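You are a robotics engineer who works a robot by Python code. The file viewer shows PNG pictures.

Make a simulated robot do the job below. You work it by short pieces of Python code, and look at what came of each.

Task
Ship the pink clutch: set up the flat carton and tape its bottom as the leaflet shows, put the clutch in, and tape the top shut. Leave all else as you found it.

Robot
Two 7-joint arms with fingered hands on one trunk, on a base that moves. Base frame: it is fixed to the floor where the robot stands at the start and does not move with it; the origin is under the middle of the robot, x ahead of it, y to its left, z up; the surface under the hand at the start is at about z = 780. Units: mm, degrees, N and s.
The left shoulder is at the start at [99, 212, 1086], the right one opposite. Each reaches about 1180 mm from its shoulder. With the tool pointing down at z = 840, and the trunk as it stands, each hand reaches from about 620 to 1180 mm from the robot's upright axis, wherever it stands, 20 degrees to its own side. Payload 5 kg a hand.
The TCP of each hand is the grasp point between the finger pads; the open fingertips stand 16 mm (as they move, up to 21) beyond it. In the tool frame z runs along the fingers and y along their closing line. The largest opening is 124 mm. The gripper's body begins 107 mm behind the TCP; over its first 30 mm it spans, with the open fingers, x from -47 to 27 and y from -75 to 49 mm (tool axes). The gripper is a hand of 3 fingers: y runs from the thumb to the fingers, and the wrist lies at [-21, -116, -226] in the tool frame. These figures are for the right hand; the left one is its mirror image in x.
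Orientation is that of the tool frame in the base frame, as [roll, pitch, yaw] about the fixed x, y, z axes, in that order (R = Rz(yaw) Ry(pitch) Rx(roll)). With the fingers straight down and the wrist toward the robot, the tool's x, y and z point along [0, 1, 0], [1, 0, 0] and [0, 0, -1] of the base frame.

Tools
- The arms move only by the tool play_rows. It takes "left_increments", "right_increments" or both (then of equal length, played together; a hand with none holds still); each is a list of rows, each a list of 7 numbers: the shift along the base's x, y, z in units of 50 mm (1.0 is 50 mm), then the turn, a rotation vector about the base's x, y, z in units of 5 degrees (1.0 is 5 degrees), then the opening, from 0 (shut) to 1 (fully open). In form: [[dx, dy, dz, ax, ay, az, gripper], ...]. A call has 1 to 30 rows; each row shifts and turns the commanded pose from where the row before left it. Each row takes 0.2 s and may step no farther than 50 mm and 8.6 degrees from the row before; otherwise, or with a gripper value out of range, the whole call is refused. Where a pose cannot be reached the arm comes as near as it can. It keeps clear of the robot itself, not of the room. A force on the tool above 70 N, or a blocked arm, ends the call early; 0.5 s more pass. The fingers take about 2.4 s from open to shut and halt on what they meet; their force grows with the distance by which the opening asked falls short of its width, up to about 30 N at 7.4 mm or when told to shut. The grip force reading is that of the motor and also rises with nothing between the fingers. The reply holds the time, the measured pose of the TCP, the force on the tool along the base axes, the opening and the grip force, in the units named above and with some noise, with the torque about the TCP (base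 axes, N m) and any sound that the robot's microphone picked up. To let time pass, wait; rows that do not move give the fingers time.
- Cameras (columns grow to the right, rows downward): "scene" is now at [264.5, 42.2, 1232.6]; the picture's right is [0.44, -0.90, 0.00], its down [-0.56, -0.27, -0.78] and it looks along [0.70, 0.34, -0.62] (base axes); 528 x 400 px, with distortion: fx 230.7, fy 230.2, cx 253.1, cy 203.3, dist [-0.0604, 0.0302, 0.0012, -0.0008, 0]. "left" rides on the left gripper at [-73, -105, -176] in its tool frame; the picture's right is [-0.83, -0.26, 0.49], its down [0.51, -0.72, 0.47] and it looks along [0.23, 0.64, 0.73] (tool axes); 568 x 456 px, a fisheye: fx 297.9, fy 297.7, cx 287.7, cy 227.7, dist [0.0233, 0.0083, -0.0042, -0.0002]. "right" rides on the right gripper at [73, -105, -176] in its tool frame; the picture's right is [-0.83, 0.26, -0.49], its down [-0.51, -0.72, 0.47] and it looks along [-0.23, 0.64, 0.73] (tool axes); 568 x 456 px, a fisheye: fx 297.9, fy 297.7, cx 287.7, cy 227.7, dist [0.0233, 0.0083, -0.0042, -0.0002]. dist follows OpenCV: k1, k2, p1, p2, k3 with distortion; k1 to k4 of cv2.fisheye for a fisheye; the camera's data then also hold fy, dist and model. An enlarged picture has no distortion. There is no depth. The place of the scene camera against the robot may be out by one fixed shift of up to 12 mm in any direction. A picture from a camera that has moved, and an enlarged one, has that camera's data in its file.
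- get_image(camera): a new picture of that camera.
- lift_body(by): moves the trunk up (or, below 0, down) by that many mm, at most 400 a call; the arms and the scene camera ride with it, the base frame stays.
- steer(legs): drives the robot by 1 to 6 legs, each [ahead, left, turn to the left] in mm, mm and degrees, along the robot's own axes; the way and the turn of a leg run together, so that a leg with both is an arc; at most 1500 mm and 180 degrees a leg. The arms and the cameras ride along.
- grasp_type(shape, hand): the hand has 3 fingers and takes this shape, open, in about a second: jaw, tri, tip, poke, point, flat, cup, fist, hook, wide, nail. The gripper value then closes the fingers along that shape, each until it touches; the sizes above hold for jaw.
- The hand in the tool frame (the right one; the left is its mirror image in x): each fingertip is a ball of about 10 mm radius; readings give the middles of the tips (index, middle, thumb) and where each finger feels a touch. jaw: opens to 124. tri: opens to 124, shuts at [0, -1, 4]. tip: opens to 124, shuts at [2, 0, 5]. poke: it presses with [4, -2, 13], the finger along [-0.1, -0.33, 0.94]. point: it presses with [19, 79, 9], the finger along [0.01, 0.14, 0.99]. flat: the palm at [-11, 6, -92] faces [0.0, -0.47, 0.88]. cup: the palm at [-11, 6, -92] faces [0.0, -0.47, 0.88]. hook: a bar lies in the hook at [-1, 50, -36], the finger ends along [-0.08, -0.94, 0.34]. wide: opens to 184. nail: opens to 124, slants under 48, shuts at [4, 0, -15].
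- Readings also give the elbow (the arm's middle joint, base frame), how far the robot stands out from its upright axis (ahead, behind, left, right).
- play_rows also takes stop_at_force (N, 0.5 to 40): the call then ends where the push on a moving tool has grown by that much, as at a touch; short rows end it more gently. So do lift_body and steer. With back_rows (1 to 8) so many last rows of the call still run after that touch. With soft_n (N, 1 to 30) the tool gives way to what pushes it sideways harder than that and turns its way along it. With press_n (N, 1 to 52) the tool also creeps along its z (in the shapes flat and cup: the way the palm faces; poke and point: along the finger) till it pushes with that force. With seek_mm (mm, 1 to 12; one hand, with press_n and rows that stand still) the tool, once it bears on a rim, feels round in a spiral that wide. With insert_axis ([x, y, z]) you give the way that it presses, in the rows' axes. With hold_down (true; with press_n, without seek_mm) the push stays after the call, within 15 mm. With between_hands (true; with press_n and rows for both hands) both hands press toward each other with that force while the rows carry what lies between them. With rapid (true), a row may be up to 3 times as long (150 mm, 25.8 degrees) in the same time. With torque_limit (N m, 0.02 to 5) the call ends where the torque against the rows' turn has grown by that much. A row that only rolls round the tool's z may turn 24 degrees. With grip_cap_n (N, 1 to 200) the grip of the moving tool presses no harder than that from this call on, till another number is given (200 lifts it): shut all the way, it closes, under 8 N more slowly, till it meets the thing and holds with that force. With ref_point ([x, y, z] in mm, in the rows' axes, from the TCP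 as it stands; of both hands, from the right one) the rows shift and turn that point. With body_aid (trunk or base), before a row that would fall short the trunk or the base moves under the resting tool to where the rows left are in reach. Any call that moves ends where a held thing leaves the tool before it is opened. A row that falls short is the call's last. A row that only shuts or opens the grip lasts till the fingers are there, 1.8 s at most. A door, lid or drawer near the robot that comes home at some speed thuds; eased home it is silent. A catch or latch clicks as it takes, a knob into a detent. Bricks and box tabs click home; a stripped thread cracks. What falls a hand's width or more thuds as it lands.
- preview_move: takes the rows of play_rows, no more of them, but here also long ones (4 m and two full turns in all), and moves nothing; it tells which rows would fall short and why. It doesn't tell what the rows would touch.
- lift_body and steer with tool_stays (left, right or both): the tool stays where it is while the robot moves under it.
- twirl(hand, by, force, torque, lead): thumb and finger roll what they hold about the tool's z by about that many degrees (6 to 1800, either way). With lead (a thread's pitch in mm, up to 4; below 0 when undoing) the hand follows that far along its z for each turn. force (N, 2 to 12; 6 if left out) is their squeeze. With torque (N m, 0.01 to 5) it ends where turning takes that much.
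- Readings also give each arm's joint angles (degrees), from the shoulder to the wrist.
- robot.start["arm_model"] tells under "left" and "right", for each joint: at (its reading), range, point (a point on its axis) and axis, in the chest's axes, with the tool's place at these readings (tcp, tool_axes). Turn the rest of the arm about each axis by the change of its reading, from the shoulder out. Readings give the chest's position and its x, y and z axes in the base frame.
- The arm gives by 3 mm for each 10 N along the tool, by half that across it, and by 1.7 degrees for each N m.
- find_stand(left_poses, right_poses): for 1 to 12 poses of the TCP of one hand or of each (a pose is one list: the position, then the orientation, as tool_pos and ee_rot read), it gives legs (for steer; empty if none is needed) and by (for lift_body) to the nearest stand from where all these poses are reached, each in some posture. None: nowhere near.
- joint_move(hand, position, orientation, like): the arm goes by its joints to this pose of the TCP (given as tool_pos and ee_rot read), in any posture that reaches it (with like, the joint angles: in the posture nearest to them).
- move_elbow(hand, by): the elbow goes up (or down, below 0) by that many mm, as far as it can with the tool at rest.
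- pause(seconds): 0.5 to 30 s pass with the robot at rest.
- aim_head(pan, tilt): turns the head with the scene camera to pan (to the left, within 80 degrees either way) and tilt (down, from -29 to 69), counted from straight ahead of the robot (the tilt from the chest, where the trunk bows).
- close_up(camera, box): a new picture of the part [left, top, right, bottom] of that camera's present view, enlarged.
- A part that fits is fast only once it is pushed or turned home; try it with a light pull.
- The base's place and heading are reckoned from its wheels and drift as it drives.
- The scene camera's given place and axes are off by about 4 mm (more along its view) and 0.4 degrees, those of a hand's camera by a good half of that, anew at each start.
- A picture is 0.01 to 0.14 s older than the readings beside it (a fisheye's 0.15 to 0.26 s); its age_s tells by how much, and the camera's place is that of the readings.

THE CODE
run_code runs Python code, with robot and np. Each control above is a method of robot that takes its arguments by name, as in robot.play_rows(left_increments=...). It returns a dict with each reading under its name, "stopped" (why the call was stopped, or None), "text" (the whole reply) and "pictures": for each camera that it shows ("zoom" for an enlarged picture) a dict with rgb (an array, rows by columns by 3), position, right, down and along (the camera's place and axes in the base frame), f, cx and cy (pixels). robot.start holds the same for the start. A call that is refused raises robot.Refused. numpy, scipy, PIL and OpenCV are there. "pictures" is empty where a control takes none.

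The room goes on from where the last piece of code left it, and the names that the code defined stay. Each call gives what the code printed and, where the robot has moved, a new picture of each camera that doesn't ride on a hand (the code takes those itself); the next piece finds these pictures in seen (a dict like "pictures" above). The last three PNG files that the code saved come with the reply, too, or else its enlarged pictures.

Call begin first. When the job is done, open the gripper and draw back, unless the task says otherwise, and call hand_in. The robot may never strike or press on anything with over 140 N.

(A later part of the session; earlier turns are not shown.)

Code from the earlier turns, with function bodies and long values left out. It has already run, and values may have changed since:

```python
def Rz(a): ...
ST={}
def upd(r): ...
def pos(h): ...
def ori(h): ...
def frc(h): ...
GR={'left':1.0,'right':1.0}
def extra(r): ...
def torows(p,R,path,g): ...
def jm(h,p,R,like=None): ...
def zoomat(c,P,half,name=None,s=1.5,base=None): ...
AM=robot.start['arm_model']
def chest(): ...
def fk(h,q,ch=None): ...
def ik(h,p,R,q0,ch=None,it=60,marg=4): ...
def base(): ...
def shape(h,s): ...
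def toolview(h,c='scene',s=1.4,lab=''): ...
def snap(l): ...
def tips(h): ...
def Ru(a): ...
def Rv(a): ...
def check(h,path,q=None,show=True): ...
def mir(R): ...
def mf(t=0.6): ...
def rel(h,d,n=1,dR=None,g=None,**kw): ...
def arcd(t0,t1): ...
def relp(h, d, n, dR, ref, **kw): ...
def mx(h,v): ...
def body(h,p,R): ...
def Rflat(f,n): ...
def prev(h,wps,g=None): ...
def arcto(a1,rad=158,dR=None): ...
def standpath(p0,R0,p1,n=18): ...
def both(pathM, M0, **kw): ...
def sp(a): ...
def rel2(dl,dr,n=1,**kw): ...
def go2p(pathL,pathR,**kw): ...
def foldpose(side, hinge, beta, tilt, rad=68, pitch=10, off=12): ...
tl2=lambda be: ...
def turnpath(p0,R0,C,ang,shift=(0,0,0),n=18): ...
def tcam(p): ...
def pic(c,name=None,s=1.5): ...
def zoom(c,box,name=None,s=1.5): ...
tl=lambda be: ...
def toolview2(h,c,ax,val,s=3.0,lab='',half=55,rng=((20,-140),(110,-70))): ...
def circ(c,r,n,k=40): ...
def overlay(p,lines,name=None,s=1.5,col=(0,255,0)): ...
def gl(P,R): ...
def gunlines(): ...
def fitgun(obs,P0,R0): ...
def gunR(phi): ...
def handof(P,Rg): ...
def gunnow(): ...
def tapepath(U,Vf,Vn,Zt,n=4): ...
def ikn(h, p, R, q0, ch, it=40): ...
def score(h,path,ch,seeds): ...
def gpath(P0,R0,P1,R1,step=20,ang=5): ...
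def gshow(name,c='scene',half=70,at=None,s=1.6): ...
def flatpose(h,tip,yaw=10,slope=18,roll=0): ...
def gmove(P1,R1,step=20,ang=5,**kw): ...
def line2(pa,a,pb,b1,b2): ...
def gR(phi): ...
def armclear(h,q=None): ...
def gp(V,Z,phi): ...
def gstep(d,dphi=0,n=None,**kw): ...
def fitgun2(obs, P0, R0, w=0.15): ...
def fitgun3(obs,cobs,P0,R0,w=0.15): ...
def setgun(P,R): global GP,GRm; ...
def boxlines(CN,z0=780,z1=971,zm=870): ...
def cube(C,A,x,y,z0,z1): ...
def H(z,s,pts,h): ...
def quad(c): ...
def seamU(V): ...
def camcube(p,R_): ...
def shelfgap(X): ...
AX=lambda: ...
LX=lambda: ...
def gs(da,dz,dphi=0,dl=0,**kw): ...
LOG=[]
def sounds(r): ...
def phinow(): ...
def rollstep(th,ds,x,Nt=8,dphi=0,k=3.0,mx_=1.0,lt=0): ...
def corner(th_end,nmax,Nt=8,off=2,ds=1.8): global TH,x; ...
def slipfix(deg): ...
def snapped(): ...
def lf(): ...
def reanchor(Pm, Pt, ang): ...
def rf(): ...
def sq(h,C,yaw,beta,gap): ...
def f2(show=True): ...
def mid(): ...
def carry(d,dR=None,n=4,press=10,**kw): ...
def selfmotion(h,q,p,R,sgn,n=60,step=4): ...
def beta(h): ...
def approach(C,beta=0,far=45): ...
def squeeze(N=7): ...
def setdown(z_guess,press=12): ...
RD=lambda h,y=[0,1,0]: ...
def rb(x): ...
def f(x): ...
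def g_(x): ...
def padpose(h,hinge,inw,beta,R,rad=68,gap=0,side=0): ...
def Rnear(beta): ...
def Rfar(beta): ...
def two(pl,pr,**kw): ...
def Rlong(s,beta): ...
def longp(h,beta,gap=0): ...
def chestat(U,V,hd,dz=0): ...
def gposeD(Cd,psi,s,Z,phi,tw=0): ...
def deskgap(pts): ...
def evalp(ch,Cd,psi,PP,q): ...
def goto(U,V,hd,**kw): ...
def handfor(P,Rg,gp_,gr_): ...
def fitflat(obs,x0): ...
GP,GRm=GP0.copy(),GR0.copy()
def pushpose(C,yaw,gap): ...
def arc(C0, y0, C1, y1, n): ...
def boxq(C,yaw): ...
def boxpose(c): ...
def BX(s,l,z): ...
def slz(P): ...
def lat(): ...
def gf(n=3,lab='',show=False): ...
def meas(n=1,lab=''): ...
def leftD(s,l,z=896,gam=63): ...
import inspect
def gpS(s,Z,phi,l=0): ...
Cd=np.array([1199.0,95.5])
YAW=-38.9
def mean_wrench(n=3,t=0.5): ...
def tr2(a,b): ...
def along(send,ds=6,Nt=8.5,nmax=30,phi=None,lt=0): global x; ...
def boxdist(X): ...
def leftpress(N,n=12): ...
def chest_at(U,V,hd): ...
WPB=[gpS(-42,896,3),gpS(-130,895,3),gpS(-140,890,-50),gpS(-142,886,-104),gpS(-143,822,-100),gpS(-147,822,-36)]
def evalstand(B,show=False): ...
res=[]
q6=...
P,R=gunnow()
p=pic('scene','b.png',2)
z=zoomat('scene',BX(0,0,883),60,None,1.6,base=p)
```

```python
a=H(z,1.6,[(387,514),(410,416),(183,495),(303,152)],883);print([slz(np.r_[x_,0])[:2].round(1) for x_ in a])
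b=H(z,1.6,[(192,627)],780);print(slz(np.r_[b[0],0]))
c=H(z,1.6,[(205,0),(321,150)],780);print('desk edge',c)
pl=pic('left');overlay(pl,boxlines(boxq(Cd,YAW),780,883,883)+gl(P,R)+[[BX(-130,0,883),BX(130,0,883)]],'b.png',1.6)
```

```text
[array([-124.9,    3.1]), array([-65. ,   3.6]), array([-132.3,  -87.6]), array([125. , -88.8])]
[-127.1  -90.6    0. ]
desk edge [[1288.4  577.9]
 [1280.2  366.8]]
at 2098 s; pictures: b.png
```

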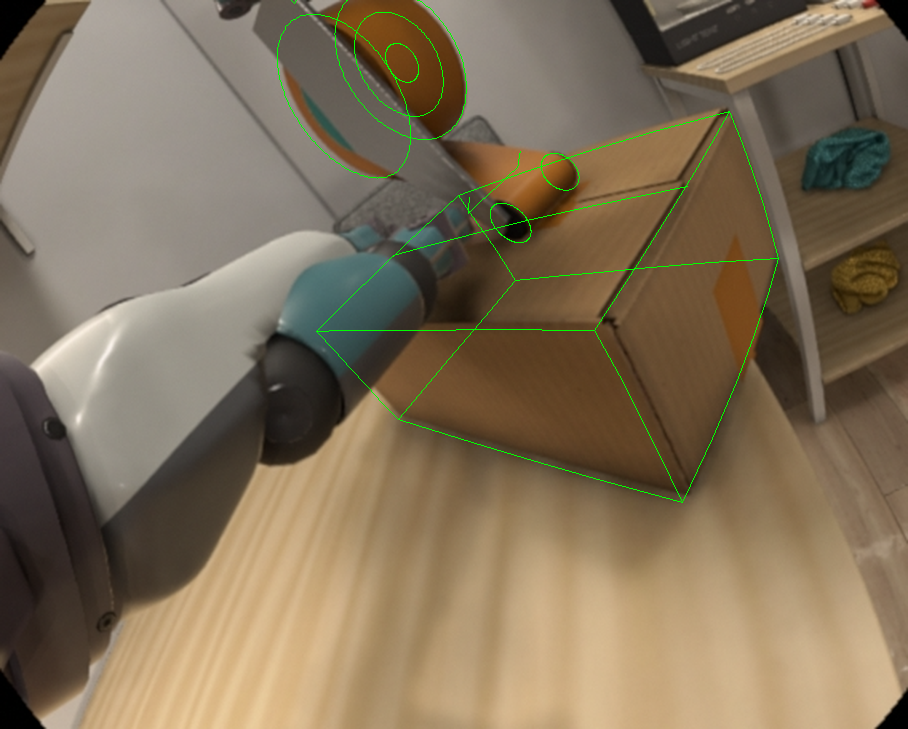

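```python
Cd=Cd+LX()[:2]*3.3
r=gs(0,0.5,dl=-0.5-lat());x,th,tq=meas(1)
r=rel('left',[0,0,-16]+LX()*3,4,quiet=True);leftpress(10)
x,th,tq=meas(2)
along(-116,ds=5,phi=0,lt=-0.5,nmax=32);print(len(LOG),LOG[8:])
P,R=gunnow();p=pic('scene');z=zoomat('scene',BX(-60,0,883),45,None,1.6,base=p)
overlay(z,boxlines(boxq(Cd,YAW),780,883,883)+gl(P,R),'a.png',1.6)
pl=pic('left');overlay(pl,gl(P,R),'b.png',1.6)
```

```text
s -48.4 z 898.9 lat -0.3 phi 2.2 | Fa 0.1 Fz -0.3 N 0.3 dir -68 | gripT -0.02 | L [-0.  0. -1.]
left [ 0.8 -0.7 10.1] [array([ 11., -55., 893.]), array([ 42., -70., 891.]), array([-55., -65., 898.])]
 s -48.2 z 898.1 lat -0.5 phi 2.1 | Fa -0.1 Fz -0.1 N 0.1 dir 242 | gripT -0.02 | L [ 0.  0. 10.]
 s -48.0 z 895.9 lat 0.6 phi -0.1 | Fa -0.2 Fz -0.6 N 0.6 dir 251 | gripT -0.09 | L [ 0.  0. 11.]
 s -47.8 z 896.9 lat -0.2 phi -0.1 | Fa -0.1 Fz -1.2 N 1.2 dir 267 | gripT -0.10 | L [ 1.  1. 10.]
 s -49.8 z 896.1 lat -0.6 phi 0.2 | Fa 0.7 Fz 3.2 N 3.3 dir 78 | gripT -0.09 | L [ 1.  2. 12.]
 s -49.0 z 895.8 lat -0.2 phi 0.2 | Fa 0.7 Fz 5.1 N 5.1 dir 83 | gripT -0.08 | L [-0.  3. 10.]
 s -49.3 z 895.7 lat -0.7 phi 0.4 | Fa 1.6 Fz 7.5 N 7.6 dir 78 | gripT -0.17 | L [-0.  1. 11.]
 s -52.9 z 895.0 lat 2.5 phi 0.5 | Fa 0.8 Fz 7.1 N 7.1 dir 84 | gripT -0.20 | L [ 0.  3. 11.]
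 s -59.6 z 896.5 lat -0.3 phi 0.5 | Fa 0.9 Fz 8.2 N 8.2 dir 83 | gripT -0.15 | L [ 1.  1. 10.]
   >> heard: rip
 s -63.5 z 896.4 lat 1.6 phi 0.4 | Fa 0.9 Fz 7.7 N 7.8 dir 83 | gripT -0.15 | L [ 1.  1. 11.]
 s -68.6 z 894.9 lat 1.6 phi 0.4 | Fa 1.1 Fz 8.1 N 8.1 dir 83 | gripT -0.16 | L [ 0.  1. 10.]
 s -73.7 z 896.4 lat -0.5 phi 0.4 | Fa 0.9 Fz 7.8 N 7.9 dir 83 | gripT -0.15 | L [-2. -2.  9.]
 s -78.9 z 895.9 lat -0.2 phi 0.3 | Fa 0.9 Fz 7.6 N 7.7 dir 83 | gripT -0.16 | L [-1. -0.  8.]
 s -84.6 z 895.1 lat -1.5 phi 0.4 | Fa 1.0 Fz 8.8 N 8.8 dir 84 | gripT -0.08 | L [-0. -0. 10.]
   >> heard: rip
 s -89.1 z 895.8 lat -0.7 phi 0.4 | Fa 1.2 Fz 8.8 N 8.9 dir 82 | gripT -0.14 | L [-1. -0. 10.]
 s -94.9 z 896.3 lat -1.8 phi 0.4 | Fa 1.3 Fz 7.6 N 7.7 dir 80 | gripT -0.12 | L [ 1. -1. 10.]
 s -101.4 z 895.5 lat -1.3 phi 0.5 | Fa 1.2 Fz 9.0 N 9.1 dir 83 | gripT -0.22 | L [-1. -1. 10.]
 s -104.2 z 896.2 lat 0.6 phi 0.5 | Fa 1.2 Fz 9.2 N 9.3 dir 83 | gripT -0.20 | L [ 0.  0. 10.]
   >> heard: rip
 s -110.5 z 896.0 lat 0.6 phi 0.5 | Fa 0.8 Fz 8.5 N 8.6 dir 85 | gripT -0.15 | L [-1. -0. 11.]
 s -114.2 z 895.6 lat 0.2 phi 0.5 | Fa 0.6 Fz 7.3 N 7.3 dir 85 | gripT -0.17 | L [-1. -1. 10.]
 s -116.4 z 894.8 lat -1.2 phi 0.5 | Fa 1.3 Fz 9.0 N 9.1 dir 82 | gripT -0.15 | L [-0. -2.  9.]
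11 [('heard: rip', [1162.9, 43.0, 896.4]), ('heard: rip', [1145.2, 24.4, 895.8]), ('heard: rip', [1132.3, 6.9, 896.0])]
at 2131 s; pictures: scene, a.png, b.png
```

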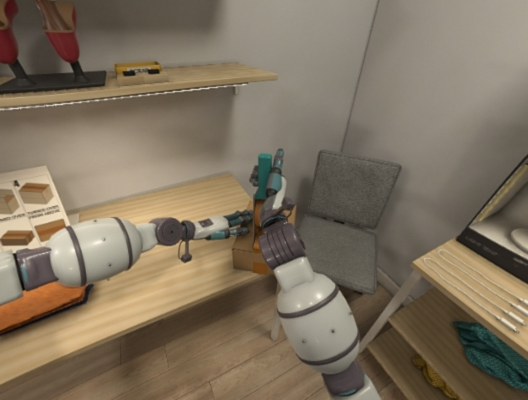

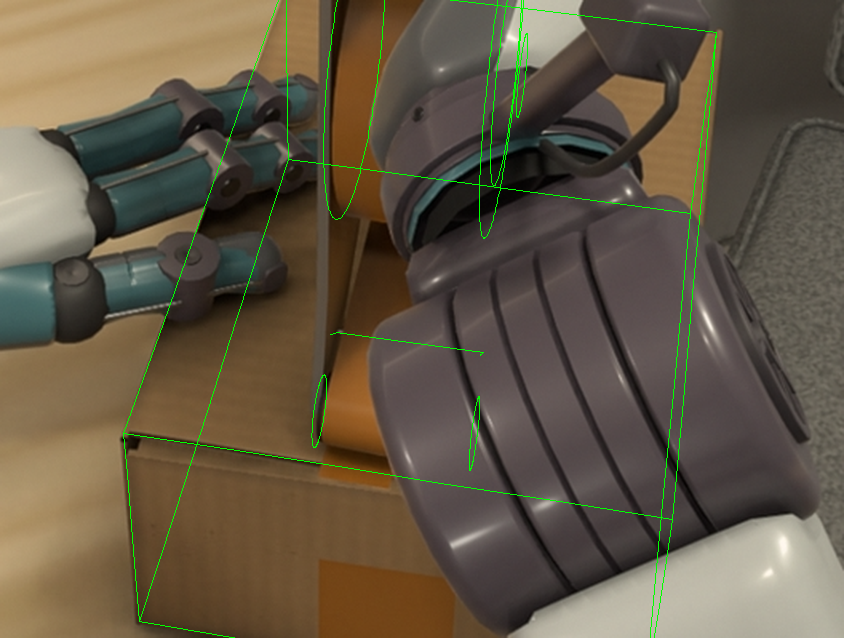

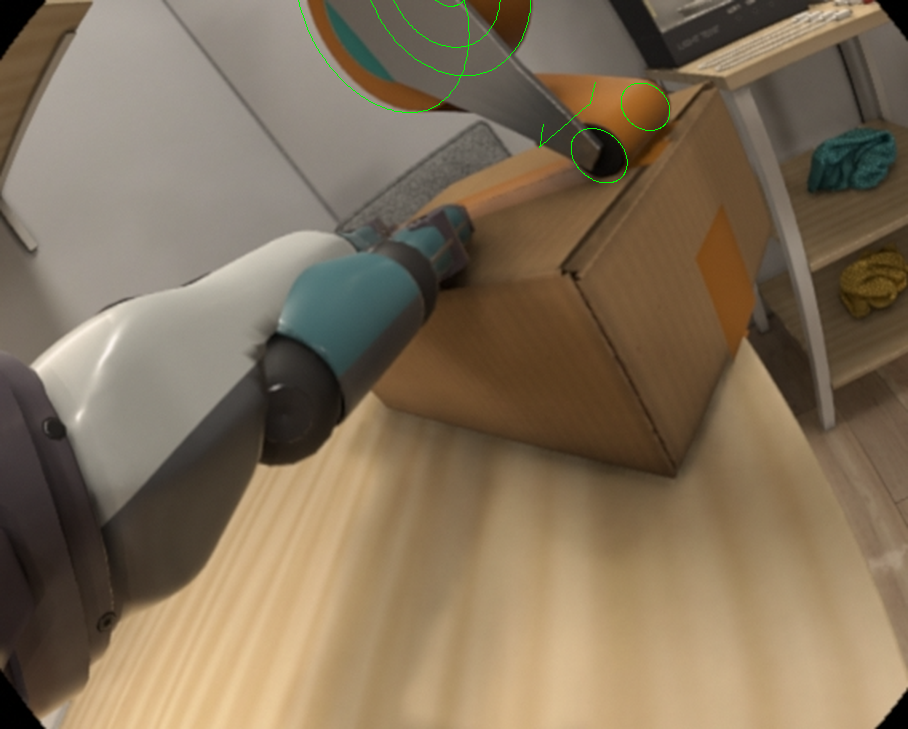

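```python
r=rel('left',[0,0,20],5,quiet=True);print(frc('left'),[slz(t).round() for t in tips('left')])
tm=slz(tips('left')[1])
r=rel('left',AX()*(88-tm[0]),5,quiet=True);r=rel('left',LX()*(-10-tm[1]),8,quiet=True);print(frc('left'),[slz(t).round() for t in tips('left')])
x,th,tq=meas(1)
r=rel('left',[0,0,-14],4,quiet=True);leftpress(20)
x,th,tq=meas(2)
P,R=gunnow();pl=pic('left');overlay(pl,gl(P,R),'b.png',1.6);print(ST['right_joint angles'])
```

```text
[-0.2  0.  -0.3] [array([ 12., -57., 901.]), array([ 42., -72., 899.]), array([-53., -67., 910.])]
[ 0.8  0.2 -0.5] [array([ 59.,   7., 901.]), array([ 88.,  -9., 899.]), array([ -7.,  -3., 910.])]
 s -117.0 z 896.2 lat -0.6 phi 0.6 | Fa 1.2 Fz 10.0 N 10.1 dir 83 | gripT -0.19 | L [-1.  1.  0.]
left [ 4.   1.4 19.2] [array([ 58.,   6., 892.]), array([ 87.,  -9., 891.]), array([ -9.,  -3., 895.])]
 s -118.2 z 895.4 lat -1.0 phi 0.4 | Fa 1.0 Fz 8.2 N 8.2 dir 83 | gripT -0.17 | L [ 1.  2. 20.]
[32.7, 8.5, -13.8, 122.6, -22.9, -36.1, 134.9]
at 2147 s; pictures: scene, b.png
```

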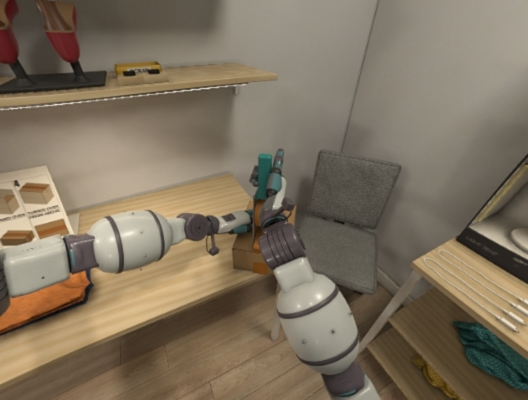

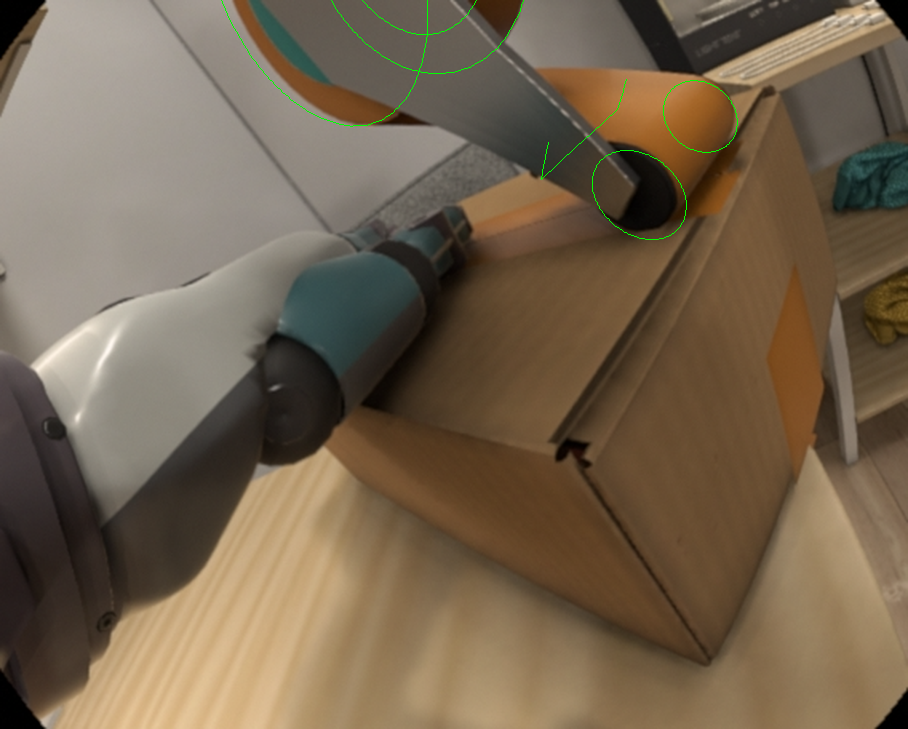

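```python
LOG.clear()
def lightstep(th,ds,dphi,Nt=3.0,k=4.0,mx_=1.0):
    global x
    r=rollstep(th,ds,x,Nt=Nt,dphi=dphi,k=k,mx_=mx_,lt=0);x,t_,tq=meas(2)
    return bool(r['stopped'] or snapped() or abs(tq)>0.62 or np.hypot(*x)>12)
for th_,ds_,dp_,N_ in ((90,2.5,-4,7),(90,2.5,-5,6),(90,2.5,-6,4.5),(92,2,-6,3.5),(100,2,-6,3),(110,2,-6,3)):
    if lightstep(th_,ds_,dp_,N_):print('break');break
P,R=gunnow();pl=pic('left');zl=zoomat('left',P+R@[0,0,-26],80,None,base=pl);overlay(zl,gl(P,R),'b.png',1.4);print(ST['right_joint angles'],LOG)
```

```text
s -119.2 z 895.2 lat 0.2 phi -3.7 | Fa 0.5 Fz 7.0 N 7.1 dir 86 | gripT -0.08 | L [ 2.  4. 20.]
 s -121.4 z 896.6 lat -0.6 phi -8.6 | Fa 0.6 Fz 7.4 N 7.4 dir 85 | gripT -0.09 | L [ 2.  3. 20.]
 s -124.0 z 897.0 lat -0.8 phi -15.0 | Fa 0.2 Fz 5.2 N 5.2 dir 88 | gripT -0.07 | L [ 0.  4. 20.]
 s -126.0 z 896.1 lat 0.3 phi -20.7 | Fa -0.0 Fz 6.0 N 6.0 dir 90 | gripT -0.04 | L [ 1.  3. 19.]
 s -127.1 z 895.6 lat -1.7 phi -26.8 | Fa -0.1 Fz 3.3 N 3.3 dir 91 | gripT -0.04 | L [ 1.  3. 19.]
 s -129.2 z 894.5 lat -1.6 phi -32.7 | Fa -0.4 Fz 4.6 N 4.6 dir 95 | gripT 0.07 | L [ 2.  2. 20.]
[14.5, -11.4, -5.4, 123.1, -40.8, 15.2, 123.4] []
at 2159 s; pictures: scene, b.png
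```

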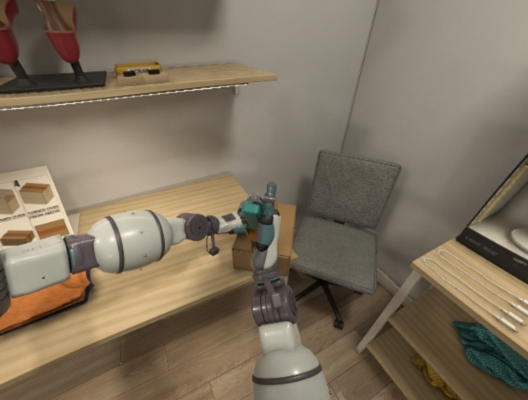

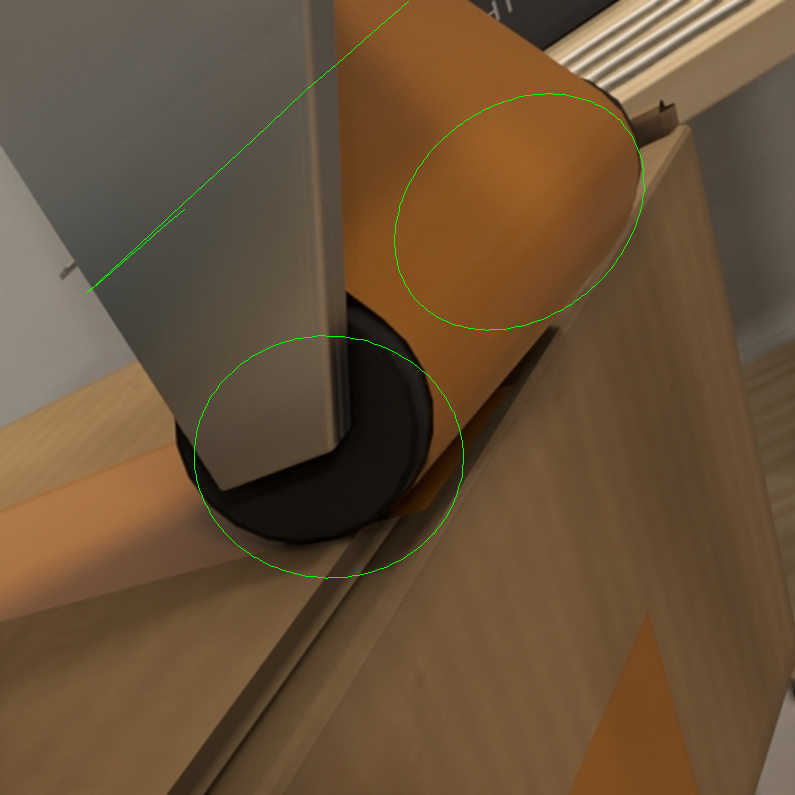

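```python
W=[gunnow(),gpS(-137,891,-50),gpS(-141,887,-102),gpS(-143,822,-102),gpS(-147,822,-36)]
path=sum([gpath(*a,*b,25,8) for a,b in zip(W[:-1],W[1:])],[]);print(len(path))
rows=torows(pos('right'),ori('right'),path,GR['right'])
print(robot.preview_move(right_increments=rows[:30])['text'])
check('right',path[:10]);check('right',path[:14]);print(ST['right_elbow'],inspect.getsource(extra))
```

```text
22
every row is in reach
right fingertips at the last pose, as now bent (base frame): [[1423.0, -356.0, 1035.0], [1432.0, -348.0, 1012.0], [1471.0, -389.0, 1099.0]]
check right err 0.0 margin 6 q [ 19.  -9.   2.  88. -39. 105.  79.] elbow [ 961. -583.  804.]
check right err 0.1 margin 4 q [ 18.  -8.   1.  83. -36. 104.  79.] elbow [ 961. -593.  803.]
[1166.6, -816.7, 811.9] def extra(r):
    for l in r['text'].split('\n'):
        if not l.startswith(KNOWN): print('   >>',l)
at 2159 s; pictures: scene
```

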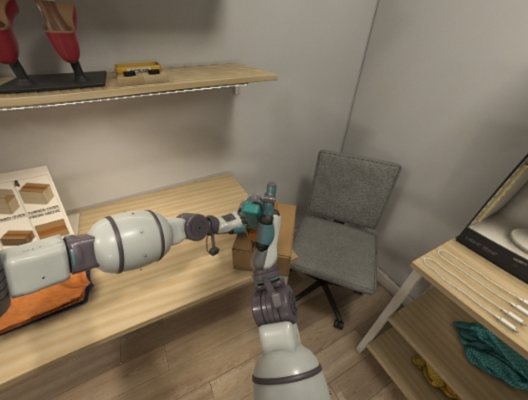

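```python
for th_,ds_,dp_,N_ in ((105,2,-4,3),(115,2,-4,3),(120,2,-4,3),(125,2,-5,3)):
    if lightstep(th_,ds_,dp_,N_,mx_=0.7):print('break');break
P,R=gunnow();pl=pic('left');zl=zoomat('left',P+R@[0,0,-26],80,None,base=pl);overlay(zl,gl(P,R),'b.png',1.4);print(ST['right_joint angles'],LOG)
```

```text
s -130.0 z 896.6 lat 0.8 phi -37.0 | Fa 0.0 Fz 3.8 N 3.8 dir 90 | gripT 0.06 | L [ 2.  2. 20.]
   >> right hand out of reach, approached as far as the arm can: row 1 (row 1: the arm would meet the robot's body; short by 8.0 mm and 2.0 degrees)
 s -129.3 z 894.4 lat -0.2 phi -37.5 | Fa 0.4 Fz 3.7 N 3.8 dir 84 | gripT 0.08 | L [ 1.  2. 20.]
   >> right hand out of reach, approached as far as the arm can: row 1 (row 1: the arm would meet the robot's body; short by 9.0 mm and 2.0 degrees)
 s -128.8 z 894.6 lat -0.5 phi -37.6 | Fa 0.1 Fz 3.4 N 3.4 dir 88 | gripT 0.10 | L [ 1.  2. 20.]
   >> right hand out of reach, approached as far as the arm can: row 1 (row 1: the arm would meet the robot's body; short by 12.0 mm and 3.0 degrees)
 s -129.1 z 894.5 lat -0.3 phi -37.5 | Fa 0.0 Fz 4.2 N 4.2 dir 90 | gripT 0.11 | L [ 1.  2. 20.]
[13.0, -11.9, -5.2, 122.1, -36.4, 21.8, 116.8] []
at 2166 s; pictures: scene, b.png
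```

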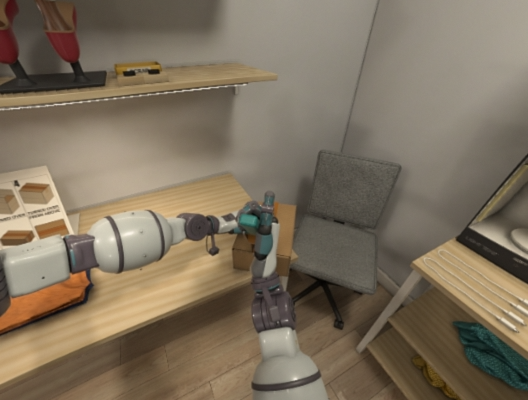

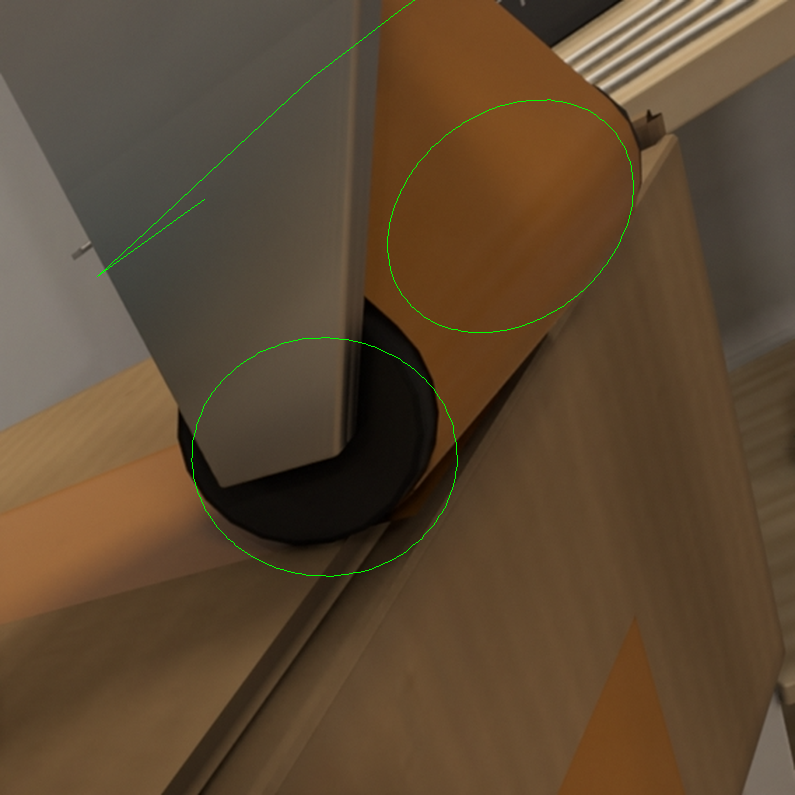

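```python
print(ST['right_elbow'])
r=upd(robot.move_elbow(hand='right',by=25));extra(r);print(ST['right_elbow'],ST['right_joint angles']);x,th,tq=meas(2)
W=[gunnow(),gpS(-137,891,-50),gpS(-141,887,-102),gpS(-143,822,-102),gpS(-147,822,-36)]
path=sum([gpath(*a,*b,25,5) for a,b in zip(W[:-1],W[1:])],[]);print(len(path))
rows=torows(pos('right'),ori('right'),path,GR['right'])
print(robot.preview_move(right_increments=rows[:30])['text']);check('right',path[:14]);check('right',path[:18])
```

```text
[1156.6, -823.6, 812.4]
   >> left_touch: [[-16.5, 114.5, -24.2], [14.2, 127.4, -18.0], -]
   >> right_touch: [[10.7, -6.1, -50.3], [-12.4, -7.3, -61.1], [32.7, -1.7, -80.5]]
   >> right hand out of reach, approached as far as the arm can: row 1
[1156.6, -823.6, 812.4] [13.0, -11.9, -5.2, 122.1, -36.4, 21.8, 116.8]
 s -129.6 z 894.3 lat -0.6 phi -37.4 | Fa 0.1 Fz 3.5 N 3.5 dir 88 | gripT 0.14 | L [ 1.  1. 20.]
31
right hand would fall short: row 1, 2, 3, 4, 5, 6, 7, 8, 9, 10, 11, 22 (row 1: the arm would meet the robot's body; short by 21.0 mm and 4.0 degrees; another posture of the arm reaches the last pose; with body_aid the robot looks for a place from which the rows are in reach)
right fingertips at the last pose, as now bent (base frame): [[1408.0, -365.0, 1026.0], [1419.0, -357.0, 1004.0], [1453.0, -401.0, 1092.0]]
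check right err 0.0 margin 9 q [ 19.  -7.  -1.  88. -38. 104.  78.] elbow [ 976. -587.  801.]
check right err 0.0 margin 4 q [ 19.  -7.  -0.  81. -37. 106.  76.] elbow [ 973. -587.  802.]
at 2167 s; pictures: scene
```

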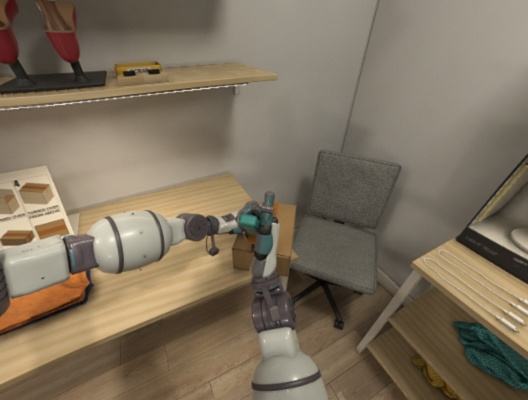

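```python
r=upd(robot.move_elbow(hand='right',by=-15));extra(r);print(ST['right_elbow'],ST['right_joint angles']);x,th,tq=meas(2)
def prevnear():
    W=[gunnow(),gpS(-137,891,-50),gpS(-141,887,-102),gpS(-143,822,-102),gpS(-147,822,-36)]
    path=sum([gpath(*a,*b,25,5.5) for a,b in zip(W[:-1],W[1:])],[]);print(len(path))
    rows=torows(pos('right'),ori('right'),path,GR['right'])
    print(robot.preview_move(right_increments=rows[:30])['text']);check('right',path[:13]);check('right',path[:16])
prevnear()
```

```text
>> left_touch: [[-16.0, 115.2, -24.3], [14.6, 127.9, -17.6], -]
   >> right_touch: [[10.6, -7.3, -50.7], [-12.0, -7.3, -61.0], [33.2, -2.3, -79.9]]
[1156.6, -823.6, 812.4] [13.0, -11.9, -5.2, 122.1, -36.4, 21.8, 116.8]
 s -130.0 z 894.1 lat -0.5 phi -37.3 | Fa 0.1 Fz 3.9 N 3.9 dir 88 | gripT 0.09 | L [ 2.  2. 20.]
28
right hand would fall short: row 1, 2, 3, 4, 5, 6, 7, 8, 9, 10, 21 (row 1: the arm would meet the robot's body; short by 21.0 mm and 4.0 degrees; another posture of the arm reaches the last pose; with body_aid the robot looks for a place from which the rows are in reach)
right fingertips at the last pose, as now bent (base frame): [[1422.0, -356.0, 1035.0], [1432.0, -348.0, 1012.0], [1472.0, -389.0, 1100.0]]
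check right err 0.0 margin 9 q [ 19.  -7.  -1.  88. -38. 104.  78.] elbow [ 976. -587.  801.]
check right err 0.0 margin 4 q [ 21.  -6.  -1.  78. -39. 111.  72.] elbow [ 986. -573.  801.]
at 2169 s; pictures: scene
```

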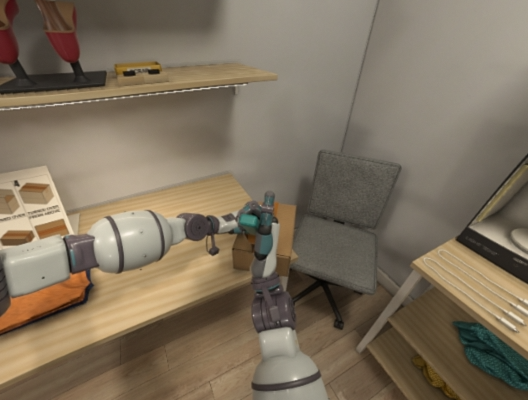

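```python
q0=np.array(ST['right_joint angles']);ch0=chest();P_,Q_,pts,axs=fk('right',q0,ch0);print('now elbow in chest',(ch0[1].T@(pts[3]-ch0[0])).round(),'rel base',(Rz(-base()[2])@(pts[3]-np.r_[base()[:2],0])).round())
W=[gunnow(),gpS(-137,891,-50),gpS(-141,887,-102),gpS(-143,822,-102),gpS(-147,822,-36)]
path=[(pos('right'),ori('right'))]+sum([gpath(*a,*b,25,5.5) for a,b in zip(W[:-1],W[1:])],[])
def sim(q,B):
    ch=chest_at(*B);E=[];Qs=[];w=0
    for p_,R_ in path:
        q,e,a,pts=ik('right',p_,R_,q,ch,marg=1);w=max(w,e);Qs.append(q);E.append(Rz(-B[2])@(pts[3]-np.r_[B[:2],0]))
    E=np.array(E);Qs=np.array(Qs);i=np.argmin(np.linalg.norm(E[:,:2]-[-60,0],axis=1))
    return 'err %.1f closest elbow %s q2min %.0f q6max %.0f'%(w,E[i].round(),Qs[:,1].min(),Qs[:,5].max())
b=base()
for da,dl,dh in ((0,0,0),(0,50,0),(0,80,0),(-50,40,0),(-80,0,0),(0,0,10),(-40,30,8),(0,40,10)):
    d=Rz(b[2])[:2,:2]@[da,dl];print((da,dl,dh),sim(q0,np.r_[b[:2]+d,b[2]+dh]))
for like in ([14,-5,-12,122,-33,20,112],[15,2,-18,122,-28,18,106],[16,8,-24,122,-24,17,100]):
    q1,e,a,pts=ik('right',P_,Q_,like);dev=max(np.linalg.norm((lambda f:f[0]+f[1]@GP)(fk('right',q0+(q1-q0)*t,ch0))-(P_+Q_@GP)) for t in np.linspace(0,1,7))
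    print(q1.round(),'dev %.1f'%dev,sim(q1,b))
```

```text
now elbow in chest [ 160. -110. -447.] rel base [  11. -107.  812.]
(0, 0, 0) err 0.0 closest elbow [-29. -83. 823.] q2min -15 q6max 111
(0, 50, 0) err 0.0 closest elbow [ -27. -111.  816.] q2min -12 q6max 113
(0, 80, 0) err 0.1 closest elbow [ -25. -126.  813.] q2min -10 q6max 114
(-50, 40, 0) err 0.1 closest elbow [  23. -107.  811.] q2min -13 q6max 113
(-80, 0, 0) err 0.1 closest elbow [ 52. -84. 815.] q2min -15 q6max 111
(0, 0, 10) err 0.1 closest elbow [-43. -77. 828.] q2min -17 q6max 111
(-40, 30, 8) err 0.1 closest elbow [  -2. -101.  814.] q2min -14 q6max 112
(0, 40, 10) err 0.0 closest elbow [-45. -98. 823.] q2min -14 q6max 113
[ 13. -10.  -7. 122. -30.  21. 112.] dev 0.2 err 0.0 closest elbow [ -29. -106.  818.] q2min -12 q6max 109
[ 13.  -8.  -8. 122. -23.  19. 105.] dev 0.9 err 0.0 closest elbow [ -25. -131.  812.] q2min -9 q6max 107
[ 14.  -6.  -9. 122. -17.  19. 100.] dev 1.8 err 0.0 closest elbow [ -17. -150.  808.] q2min -7 q6max 106
at 2169 s; pictures: none, as the robot has not moved
```

```python
r=gs(0.5,3.5);x,th,tq=meas(1)
hp,hR=pos('right'),ori('right')
for like in ([13,-8,-8,122,-23,19,105],[14,-5,-10,122,-14,19,97]):
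    q1,e,a,pts=ik('right',hp,hR,like)
    try:
        r=jm('right',hp,hR,like=q1);sounds(r);print(r['stopped'],ST['right_joint angles'],ST['right_elbow']);x,th,tq=meas(1)
    except robot.Refused as e_:
        print('refused',e_);break
prevnear();print(LOG)
```

```text
s -132.6 z 896.8 lat -1.7 phi -36.8 | Fa -0.2 Fz 1.3 N 1.3 dir 100 | gripT -0.26 | L [ 1.  1. 20.]
refused it found no way there; nothing moved
28
right hand would fall short: row 1, 2, 3, 4, 5, 6, 7, 8, 9, 23 (row 1: the arm would meet the robot's body; short by 20.0 mm and 4.0 degrees; another posture of the arm reaches the last pose; with body_aid the robot looks for a place from which the rows are in reach)
right fingertips at the last pose, as now bent (base frame): [[1423.0, -355.0, 1035.0], [1433.0, -348.0, 1012.0], [1472.0, -388.0, 1100.0]]
check right err 0.0 margin 10 q [ 19.  -6.  -2.  88. -37. 103.  77.] elbow [ 983. -589.  801.]
check right err 0.0 margin 5 q [ 21.  -5.  -2.  77. -38. 110.  71.] elbow [ 991. -575.  801.]
[]
at 2171 s; pictures: scene
```

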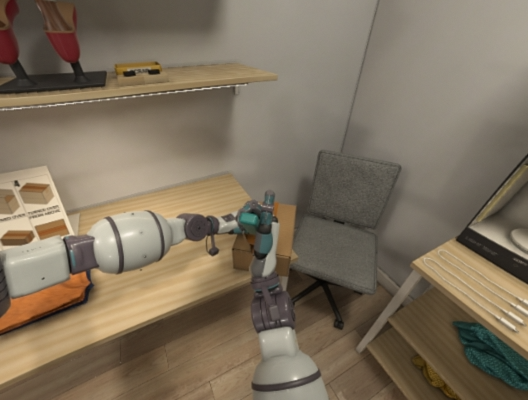

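```python
r=gs(1.5,0.8);
for i in range(4):
    r=gs(0,0,dphi=8);x,th,tq=meas(1)
    if r['stopped'] or np.hypot(*x)>8:break
print(ST['right_joint angles'],ST['right_elbow'])
hp,hR=pos('right'),ori('right');q0=np.array(ST['right_joint angles']);ch0=chest()
# which way does the elbow rise?
for d in (-1,1):
    P_,Q_,pts,axs=fk('right',q0,ch0);J=np.vstack([np.cross(axs,P_-pts).T/300,axs.T]);n=np.linalg.svd(J)[2][-1];n*=np.sign(n[1])
    q1,e,a,pt1=ik('right',P_,Q_,q0+d*n*10);print(d,q1.round(),(Rz(-base()[2])@(pt1[3]-pts[3])).round(1))
```

```text
s -128.3 z 899.4 lat -2.6 phi -29.3 | Fa 0.5 Fz -0.5 N 0.8 dir -45 | gripT -0.29 | L [-1.  1. 21.]
 s -129.0 z 897.6 lat -2.4 phi -21.6 | Fa -0.2 Fz 0.4 N 0.4 dir 114 | gripT -0.14 | L [ 1.  3. 19.]
 s -127.2 z 898.1 lat -1.9 phi -13.6 | Fa 0.2 Fz -0.8 N 0.8 dir -78 | gripT -0.18 | L [ 0.  1. 20.]
 s -127.8 z 899.0 lat -2.3 phi -5.4 | Fa 0.1 Fz -0.2 N 0.2 dir -73 | gripT -0.07 | L [ 1.  2. 21.]
[27.4, -0.5, -9.5, 124.8, -19.3, -26.4, 121.0] [1297.8, -777.0, 804.8]
-1 [ 27.  -4.  -8. 125. -14. -25. 113.] [-3.8 25.3  0.7]
1 [ 28.   3. -12. 125. -24. -28. 128.] [  4.9 -26.8   0.9]
at 2179 s; pictures: scene
```

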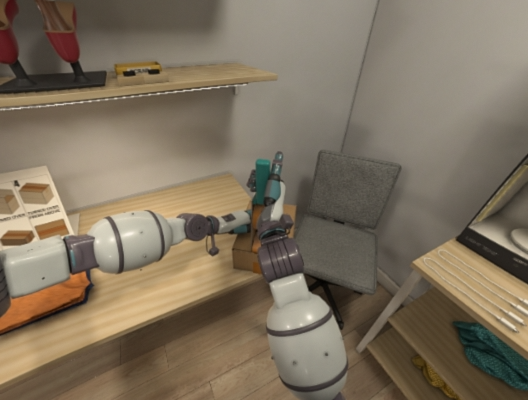

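```python
W=[gunnow(),gpS(-130,895,-37),gpS(-137,891,-50),gpS(-141,887,-102),gpS(-143,822,-102),gpS(-147,822,-36)]
path=[(pos('right'),ori('right'))]+sum([gpath(*a,*b,25,4) for a,b in zip(W[:-1],W[1:])],[])
def sim(q,B,show=False):
    ch=chest_at(*B);E=[];Qs=[];w=0
    for p_,R_ in path:
        q,e,a,pts=ik('right',p_,R_,q,ch,marg=1);w=max(w,e);Qs.append(q);E.append(Rz(-B[2])@(pts[3]-np.r_[B[:2],0]))
    E=np.array(E);Qs=np.array(Qs);i=np.argmin(np.linalg.norm(E[:,:2]-[-60,0],axis=1))
    if show:print(Qs[::4].round())
    return 'err %.1f closest elbow %s qmin %s qmax %s'%(w,E[i].round(),Qs.min(0).round(),Qs.max(0).round())
q=q0.copy();SW=[]
for k in range(7):
    print(k,q.round(),sim(q,base()));SW.append(q.copy())
    P_,Q_,pts,axs=fk('right',q,ch0);J=np.vstack([np.cross(axs,P_-pts).T/300,axs.T]);n=np.linalg.svd(J)[2][-1];n*=np.sign(n[1])
    q,e,a,pt1=ik('right',hp,hR,q+n*8)
for da,dl in ((-40,80),(-60,110)):
    b=base();d=Rz(b[2])[:2,:2]@[da,dl];print((da,dl),sim(q0,np.r_[b[:2]+d,b[2]]))
```

```text
0 [ 27.  -0. -10. 125. -19. -26. 121.] err 0.0 closest elbow [ -29. -103.  820.] qmin [  8. -13. -10.  77. -37. -27.  70.] qmax [ 27.  -0.  -2. 126. -19. 109. 121.]
1 [ 28.   2. -11. 125. -23. -28. 127.] err 0.0 closest elbow [-29. -79. 826.] qmin [  8. -16. -11.  77. -39. -28.  72.] qmax [ 28.   2.   1. 126. -23. 111. 127.]
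2 [ 28.   5. -13. 125. -27. -29. 133.] err 0.0 closest elbow [-26. -55. 833.] qmin [  8. -19. -13.  77. -44. -29.  74.] qmax [ 28.   5.   4. 126. -27. 113. 133.]
3 [ 29.   8. -15. 125. -31. -31. 139.] err 0.0 closest elbow [-23. -33. 841.] qmin [  8. -22. -15.  77. -51. -31.  76.] qmax [ 29.   8.   6. 126. -31. 114. 140.]
4 [ 30.  12. -17. 125. -34. -33. 145.] err 0.1 closest elbow [-23. -33. 841.] qmin [  8. -22. -17.  77. -60. -33.  76.] qmax [ 30.  12.   6. 126. -34. 114. 148.]
5 [ 31.  15. -20. 125. -37. -35. 150.] err 0.1 closest elbow [-23. -33. 841.] qmin [  8. -22. -20.  77. -70. -35.  76.] qmax [ 31.  15.   6. 126. -37. 114. 157.]
6 [ 33.  18. -22. 125. -40. -37. 156.] err 0.2 closest elbow [-23. -33. 841.] qmin [  8. -22. -22.  77. -81. -37.  76.] qmax [ 33.  18.   6. 126. -37. 114. 167.]
(-40, 80) err 0.3 closest elbow [  11. -164.  804.] qmin [ 13.  -5.  -5.  73. -32. -25.  75.] qmax [ 31.   9.   2. 121. -11. 112. 124.]
(-60, 110) err 0.0 closest elbow [  32. -188.  801.] qmin [ 16.  -3.  -3.  70. -30. -24.  76.] qmax [ 33.  12.   4. 119.  -8. 114. 125.]
at 2179 s; pictures: none, as the robot has not moved
```

```python
q=q0.copy();SW=[]
for k in range(6):
    P_,Q_,pts,axs=fk('right',q,ch0)
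    print(-k,q.round(),(Rz(-base()[2])@(pts[3]-np.r_[base()[:2],0])).round(),sim(q,base()));SW.append(q.copy())
    J=np.vstack([np.cross(axs,P_-pts).T/300,axs.T]);n=np.linalg.svd(J)[2][-1];n*=np.sign(n[1])
    q,e,a,pt1=ik('right',hp,hR,q-n*8)
sim(SW[3],base(),True)
```

```text
0 [ 27.  -0. -10. 125. -19. -26. 121.] [ 130. -198.  804.] err 0.0 closest elbow [ -29. -103.  820.] qmin [  8. -13. -10.  77. -37. -27.  70.] qmax [ 27.  -0.  -2. 126. -19. 109. 121.]
-1 [ 27.  -3.  -8. 125. -15. -26. 115.] [ 126. -180.  805.] err 0.0 closest elbow [ -27. -125.  815.] qmin [  8. -10.  -9.  77. -35. -26.  68.] qmax [ 27.  -2.  -5. 126. -15. 108. 115.]
-2 [ 27.  -5.  -6. 125. -11. -25. 109.] [ 124. -160.  806.] err 0.0 closest elbow [ -18. -144.  810.] qmin [  8.  -7.  -9.  77. -32. -25.  66.] qmax [ 27.   1.  -6. 126. -11. 107. 109.]
-3 [ 26.  -8.  -5. 125.  -6. -25. 103.] [ 122. -141.  808.] err 0.0 closest elbow [ -16. -162.  808.] qmin [  9.  -8. -13.  77. -30. -25.  63.] qmax [ 26.   4.  -5. 126.  -6. 105. 103.]
-4 [ 26. -10.  -4. 125.  -2. -25.  97.] [ 120. -123.  811.] err 0.0 closest elbow [ -13. -180.  806.] qmin [  9. -10. -16.  77. -27. -25.  61.] qmax [ 26.   6.  -4. 126.  -2. 104.  97.]
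-5 [ 26. -12.  -2. 125.   3. -25.  91.] [ 119. -104.  814.] err 0.0 closest elbow [  74. -137.  805.] qmin [ 10. -12. -19.  77. -25. -25.  58.] qmax [ 26.   9.  -2. 126.   3. 103.  91.]
[[ 26.  -8.  -5. 125.  -6. -25. 103.]
 [ 19.  -6.  -8. 125.  -9.  -4. 100.]
 [ 14.  -4. -10. 122. -12.  18.  97.]
 [ 11.  -3. -10. 118. -15.  37.  93.]
 [ 11.  -1. -11. 110. -18.  58.  87.]
 [ 14.   1. -11. 101. -21.  77.  80.]
 [ 18.   3. -12.  91. -27.  94.  71.]
 [ 22.   3. -13.  77. -30. 105.  63.]
 [ 16.   1. -11.  89. -23.  90.  74.]
 [ 11.  -1. -11.  99. -18.  72.  82.]
 [  9.  -3. -10. 108. -14.  53.  88.]
 [  9.  -4.  -9. 115. -12.  33.  94.]]
at 2179 s; pictures: none, as the robot has not moved
```

```python
for like in SW[1:4]:
    try:
        r=jm('right',hp,hR,like=like);sounds(r);print(r['stopped'],ST['right_joint angles'],ST['right_elbow']);x,th,tq=meas(1)
    except robot.Refused as e_:
        print('refused',e_);break
W=[gunnow(),gpS(-130,895,-37),gpS(-137,891,-50),gpS(-141,887,-102),gpS(-143,822,-102)]
path=sum([gpath(*a,*b,25,4.2) for a,b in zip(W[:-1],W[1:])],[]);print(len(path))
print(robot.preview_move(right_increments=torows(pos('right'),ori('right'),path,GR['right'])[:30])['text']);print(LOG)
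P,R=gunnow();pl=pic('left');overlay(pl,gl(P,R),'b.png',1.6)
```

```text
>> left_touch: [[-16.7, 115.4, -22.8], [14.2, 128.0, -17.7], -]
   >> right_touch: [[11.0, -6.9, -51.1], [-12.6, -7.1, -60.2], [33.2, -1.2, -79.2]]
None [27.2, -1.9, -8.6, 124.8, -16.7, -26.1, 117.4] [1288.3, -775.4, 802.9]
 s -127.1 z 900.0 lat -2.1 phi -5.4 | Fa -0.2 Fz -0.7 N 0.7 dir 258 | gripT -0.08 | L [-0. -1. 19.]
   >> left_touch: [[-15.8, 116.3, -24.2], [15.2, 127.9, -17.5], -]
   >> right_touch: [[10.7, -7.2, -51.2], [-13.4, -7.1, -60.8], [33.0, -1.9, -79.6]]
None [27.5, 0.6, -10.0, 124.7, -20.7, -26.8, 123.2] [1307.3, -781.0, 808.1]
 s -126.6 z 899.9 lat -2.1 phi -5.4 | Fa 0.1 Fz -0.1 N 0.2 dir -21 | gripT -0.11 | L [ 2.  2. 21.]
   >> left_touch: [[-16.3, 115.4, -23.4], [15.3, 127.9, -17.8], -]
   >> right_touch: [[10.4, -6.8, -50.3], [-12.5, -7.3, -61.4], [32.3, -2.6, -79.6]]
None [27.3, -0.8, -9.2, 124.8, -18.5, -26.3, 120.0] [1298.4, -778.3, 806.4]
 s -126.6 z 899.9 lat -2.1 phi -5.4 | Fa 0.7 Fz 0.7 N 1.0 dir 43 | gripT -0.11 | L [ 2.  1. 21.]
28
every row is in reach
right fingertips at the last pose, as now bent (base frame): [[1314.0, -425.0, 811.0], [1335.0, -411.0, 813.0], [1302.0, -497.0, 859.0]]
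[]
at 2184 s; pictures: scene, b.png
```

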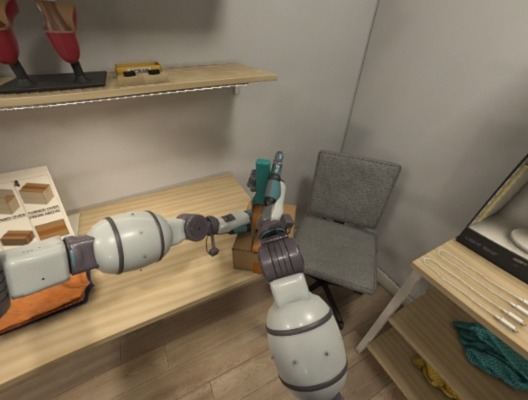

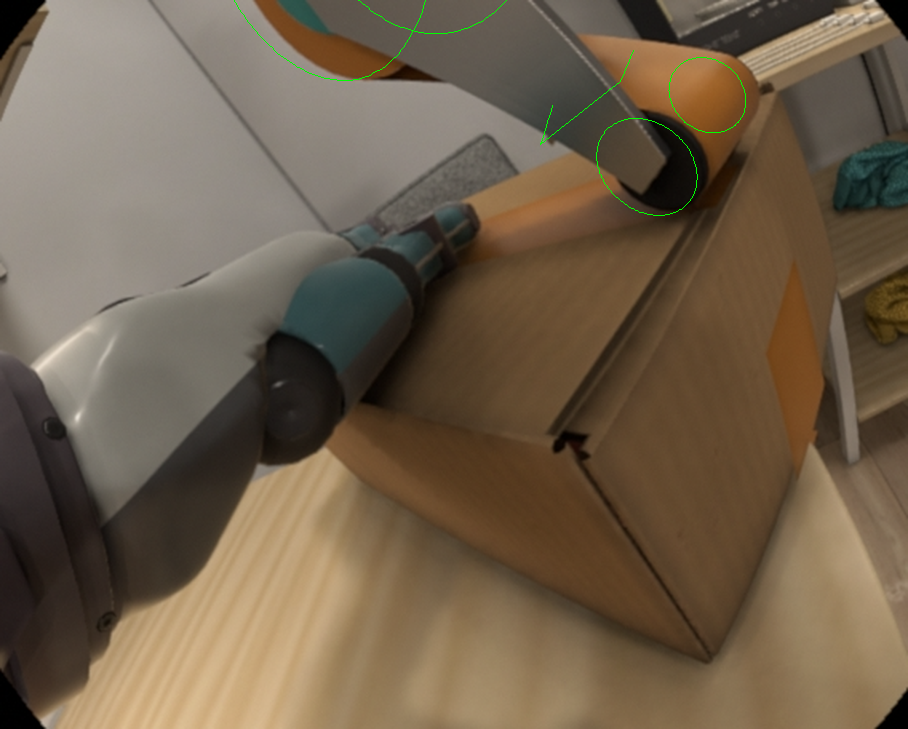

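```python
r=rel('left',[0,0,25],5,quiet=True);print(frc('left'))
r=upd(robot.steer(legs=[[-35,70,0]],tool_stays='both'));sounds(r);print(r['stopped'],base(),ST['right_joint angles'],ST['right_elbow'])
x,th,tq=meas(1)
r=rel('left',[0,0,-18],4,quiet=True);leftpress(20);x,th,tq=meas(1)
W=[gunnow(),gpS(-130,895,-37),gpS(-137,891,-50),gpS(-141,887,-100),gpS(-143,822,-100),gpS(-147,822,-36)]
path=[(pos('right'),ori('right'))]+sum([gpath(*a,*b,25,4) for a,b in zip(W[:-1],W[1:])],[])
print(sim(np.array(ST['right_joint angles']),base()))
P,R=gunnow();pl=pic('left');overlay(pl,gl(P,R)+boxlines(boxq(Cd,YAW),780,883,883),'b.png',1.6)
p=pic('scene');z=zoomat('scene',BX(-100,0,863),45,None,1.6,base=p)
overlay(z,boxlines(boxq(Cd,YAW),780,883,883)+gl(P,R),'a.png',1.6);print(LOG)
```

```text
[0.5 0.4 5.1]
None [ 734.6 -613.9   74.2] [31.0, 6.8, -4.5, 121.1, -10.2, -25.4, 121.1] [1289.7, -778.4, 810.7]
 s -124.9 z 899.2 lat -3.5 phi -5.3 | Fa 0.1 Fz -0.3 N 0.4 dir -71 | gripT -0.12 | L [-0.  1.  0.]
left [ 5.4  0.8 20.7] [array([ 59.,   5., 892.]), array([ 91.,  -8., 890.]), array([ -5.,  -3., 895.])]
 s -127.6 z 900.4 lat -3.6 phi -5.4 | Fa 0.3 Fz -0.2 N 0.4 dir -37 | gripT -0.09 | L [ 3.  5. 23.]
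err 0.0 closest elbow [   4. -167.  804.] qmin [ 13.  -5.  -5.  75. -31. -26.  75.] qmax [ 31.   7.   1. 122. -10. 109. 121.]
[]
at 2195 s; pictures: scene, b.png, a.png
```

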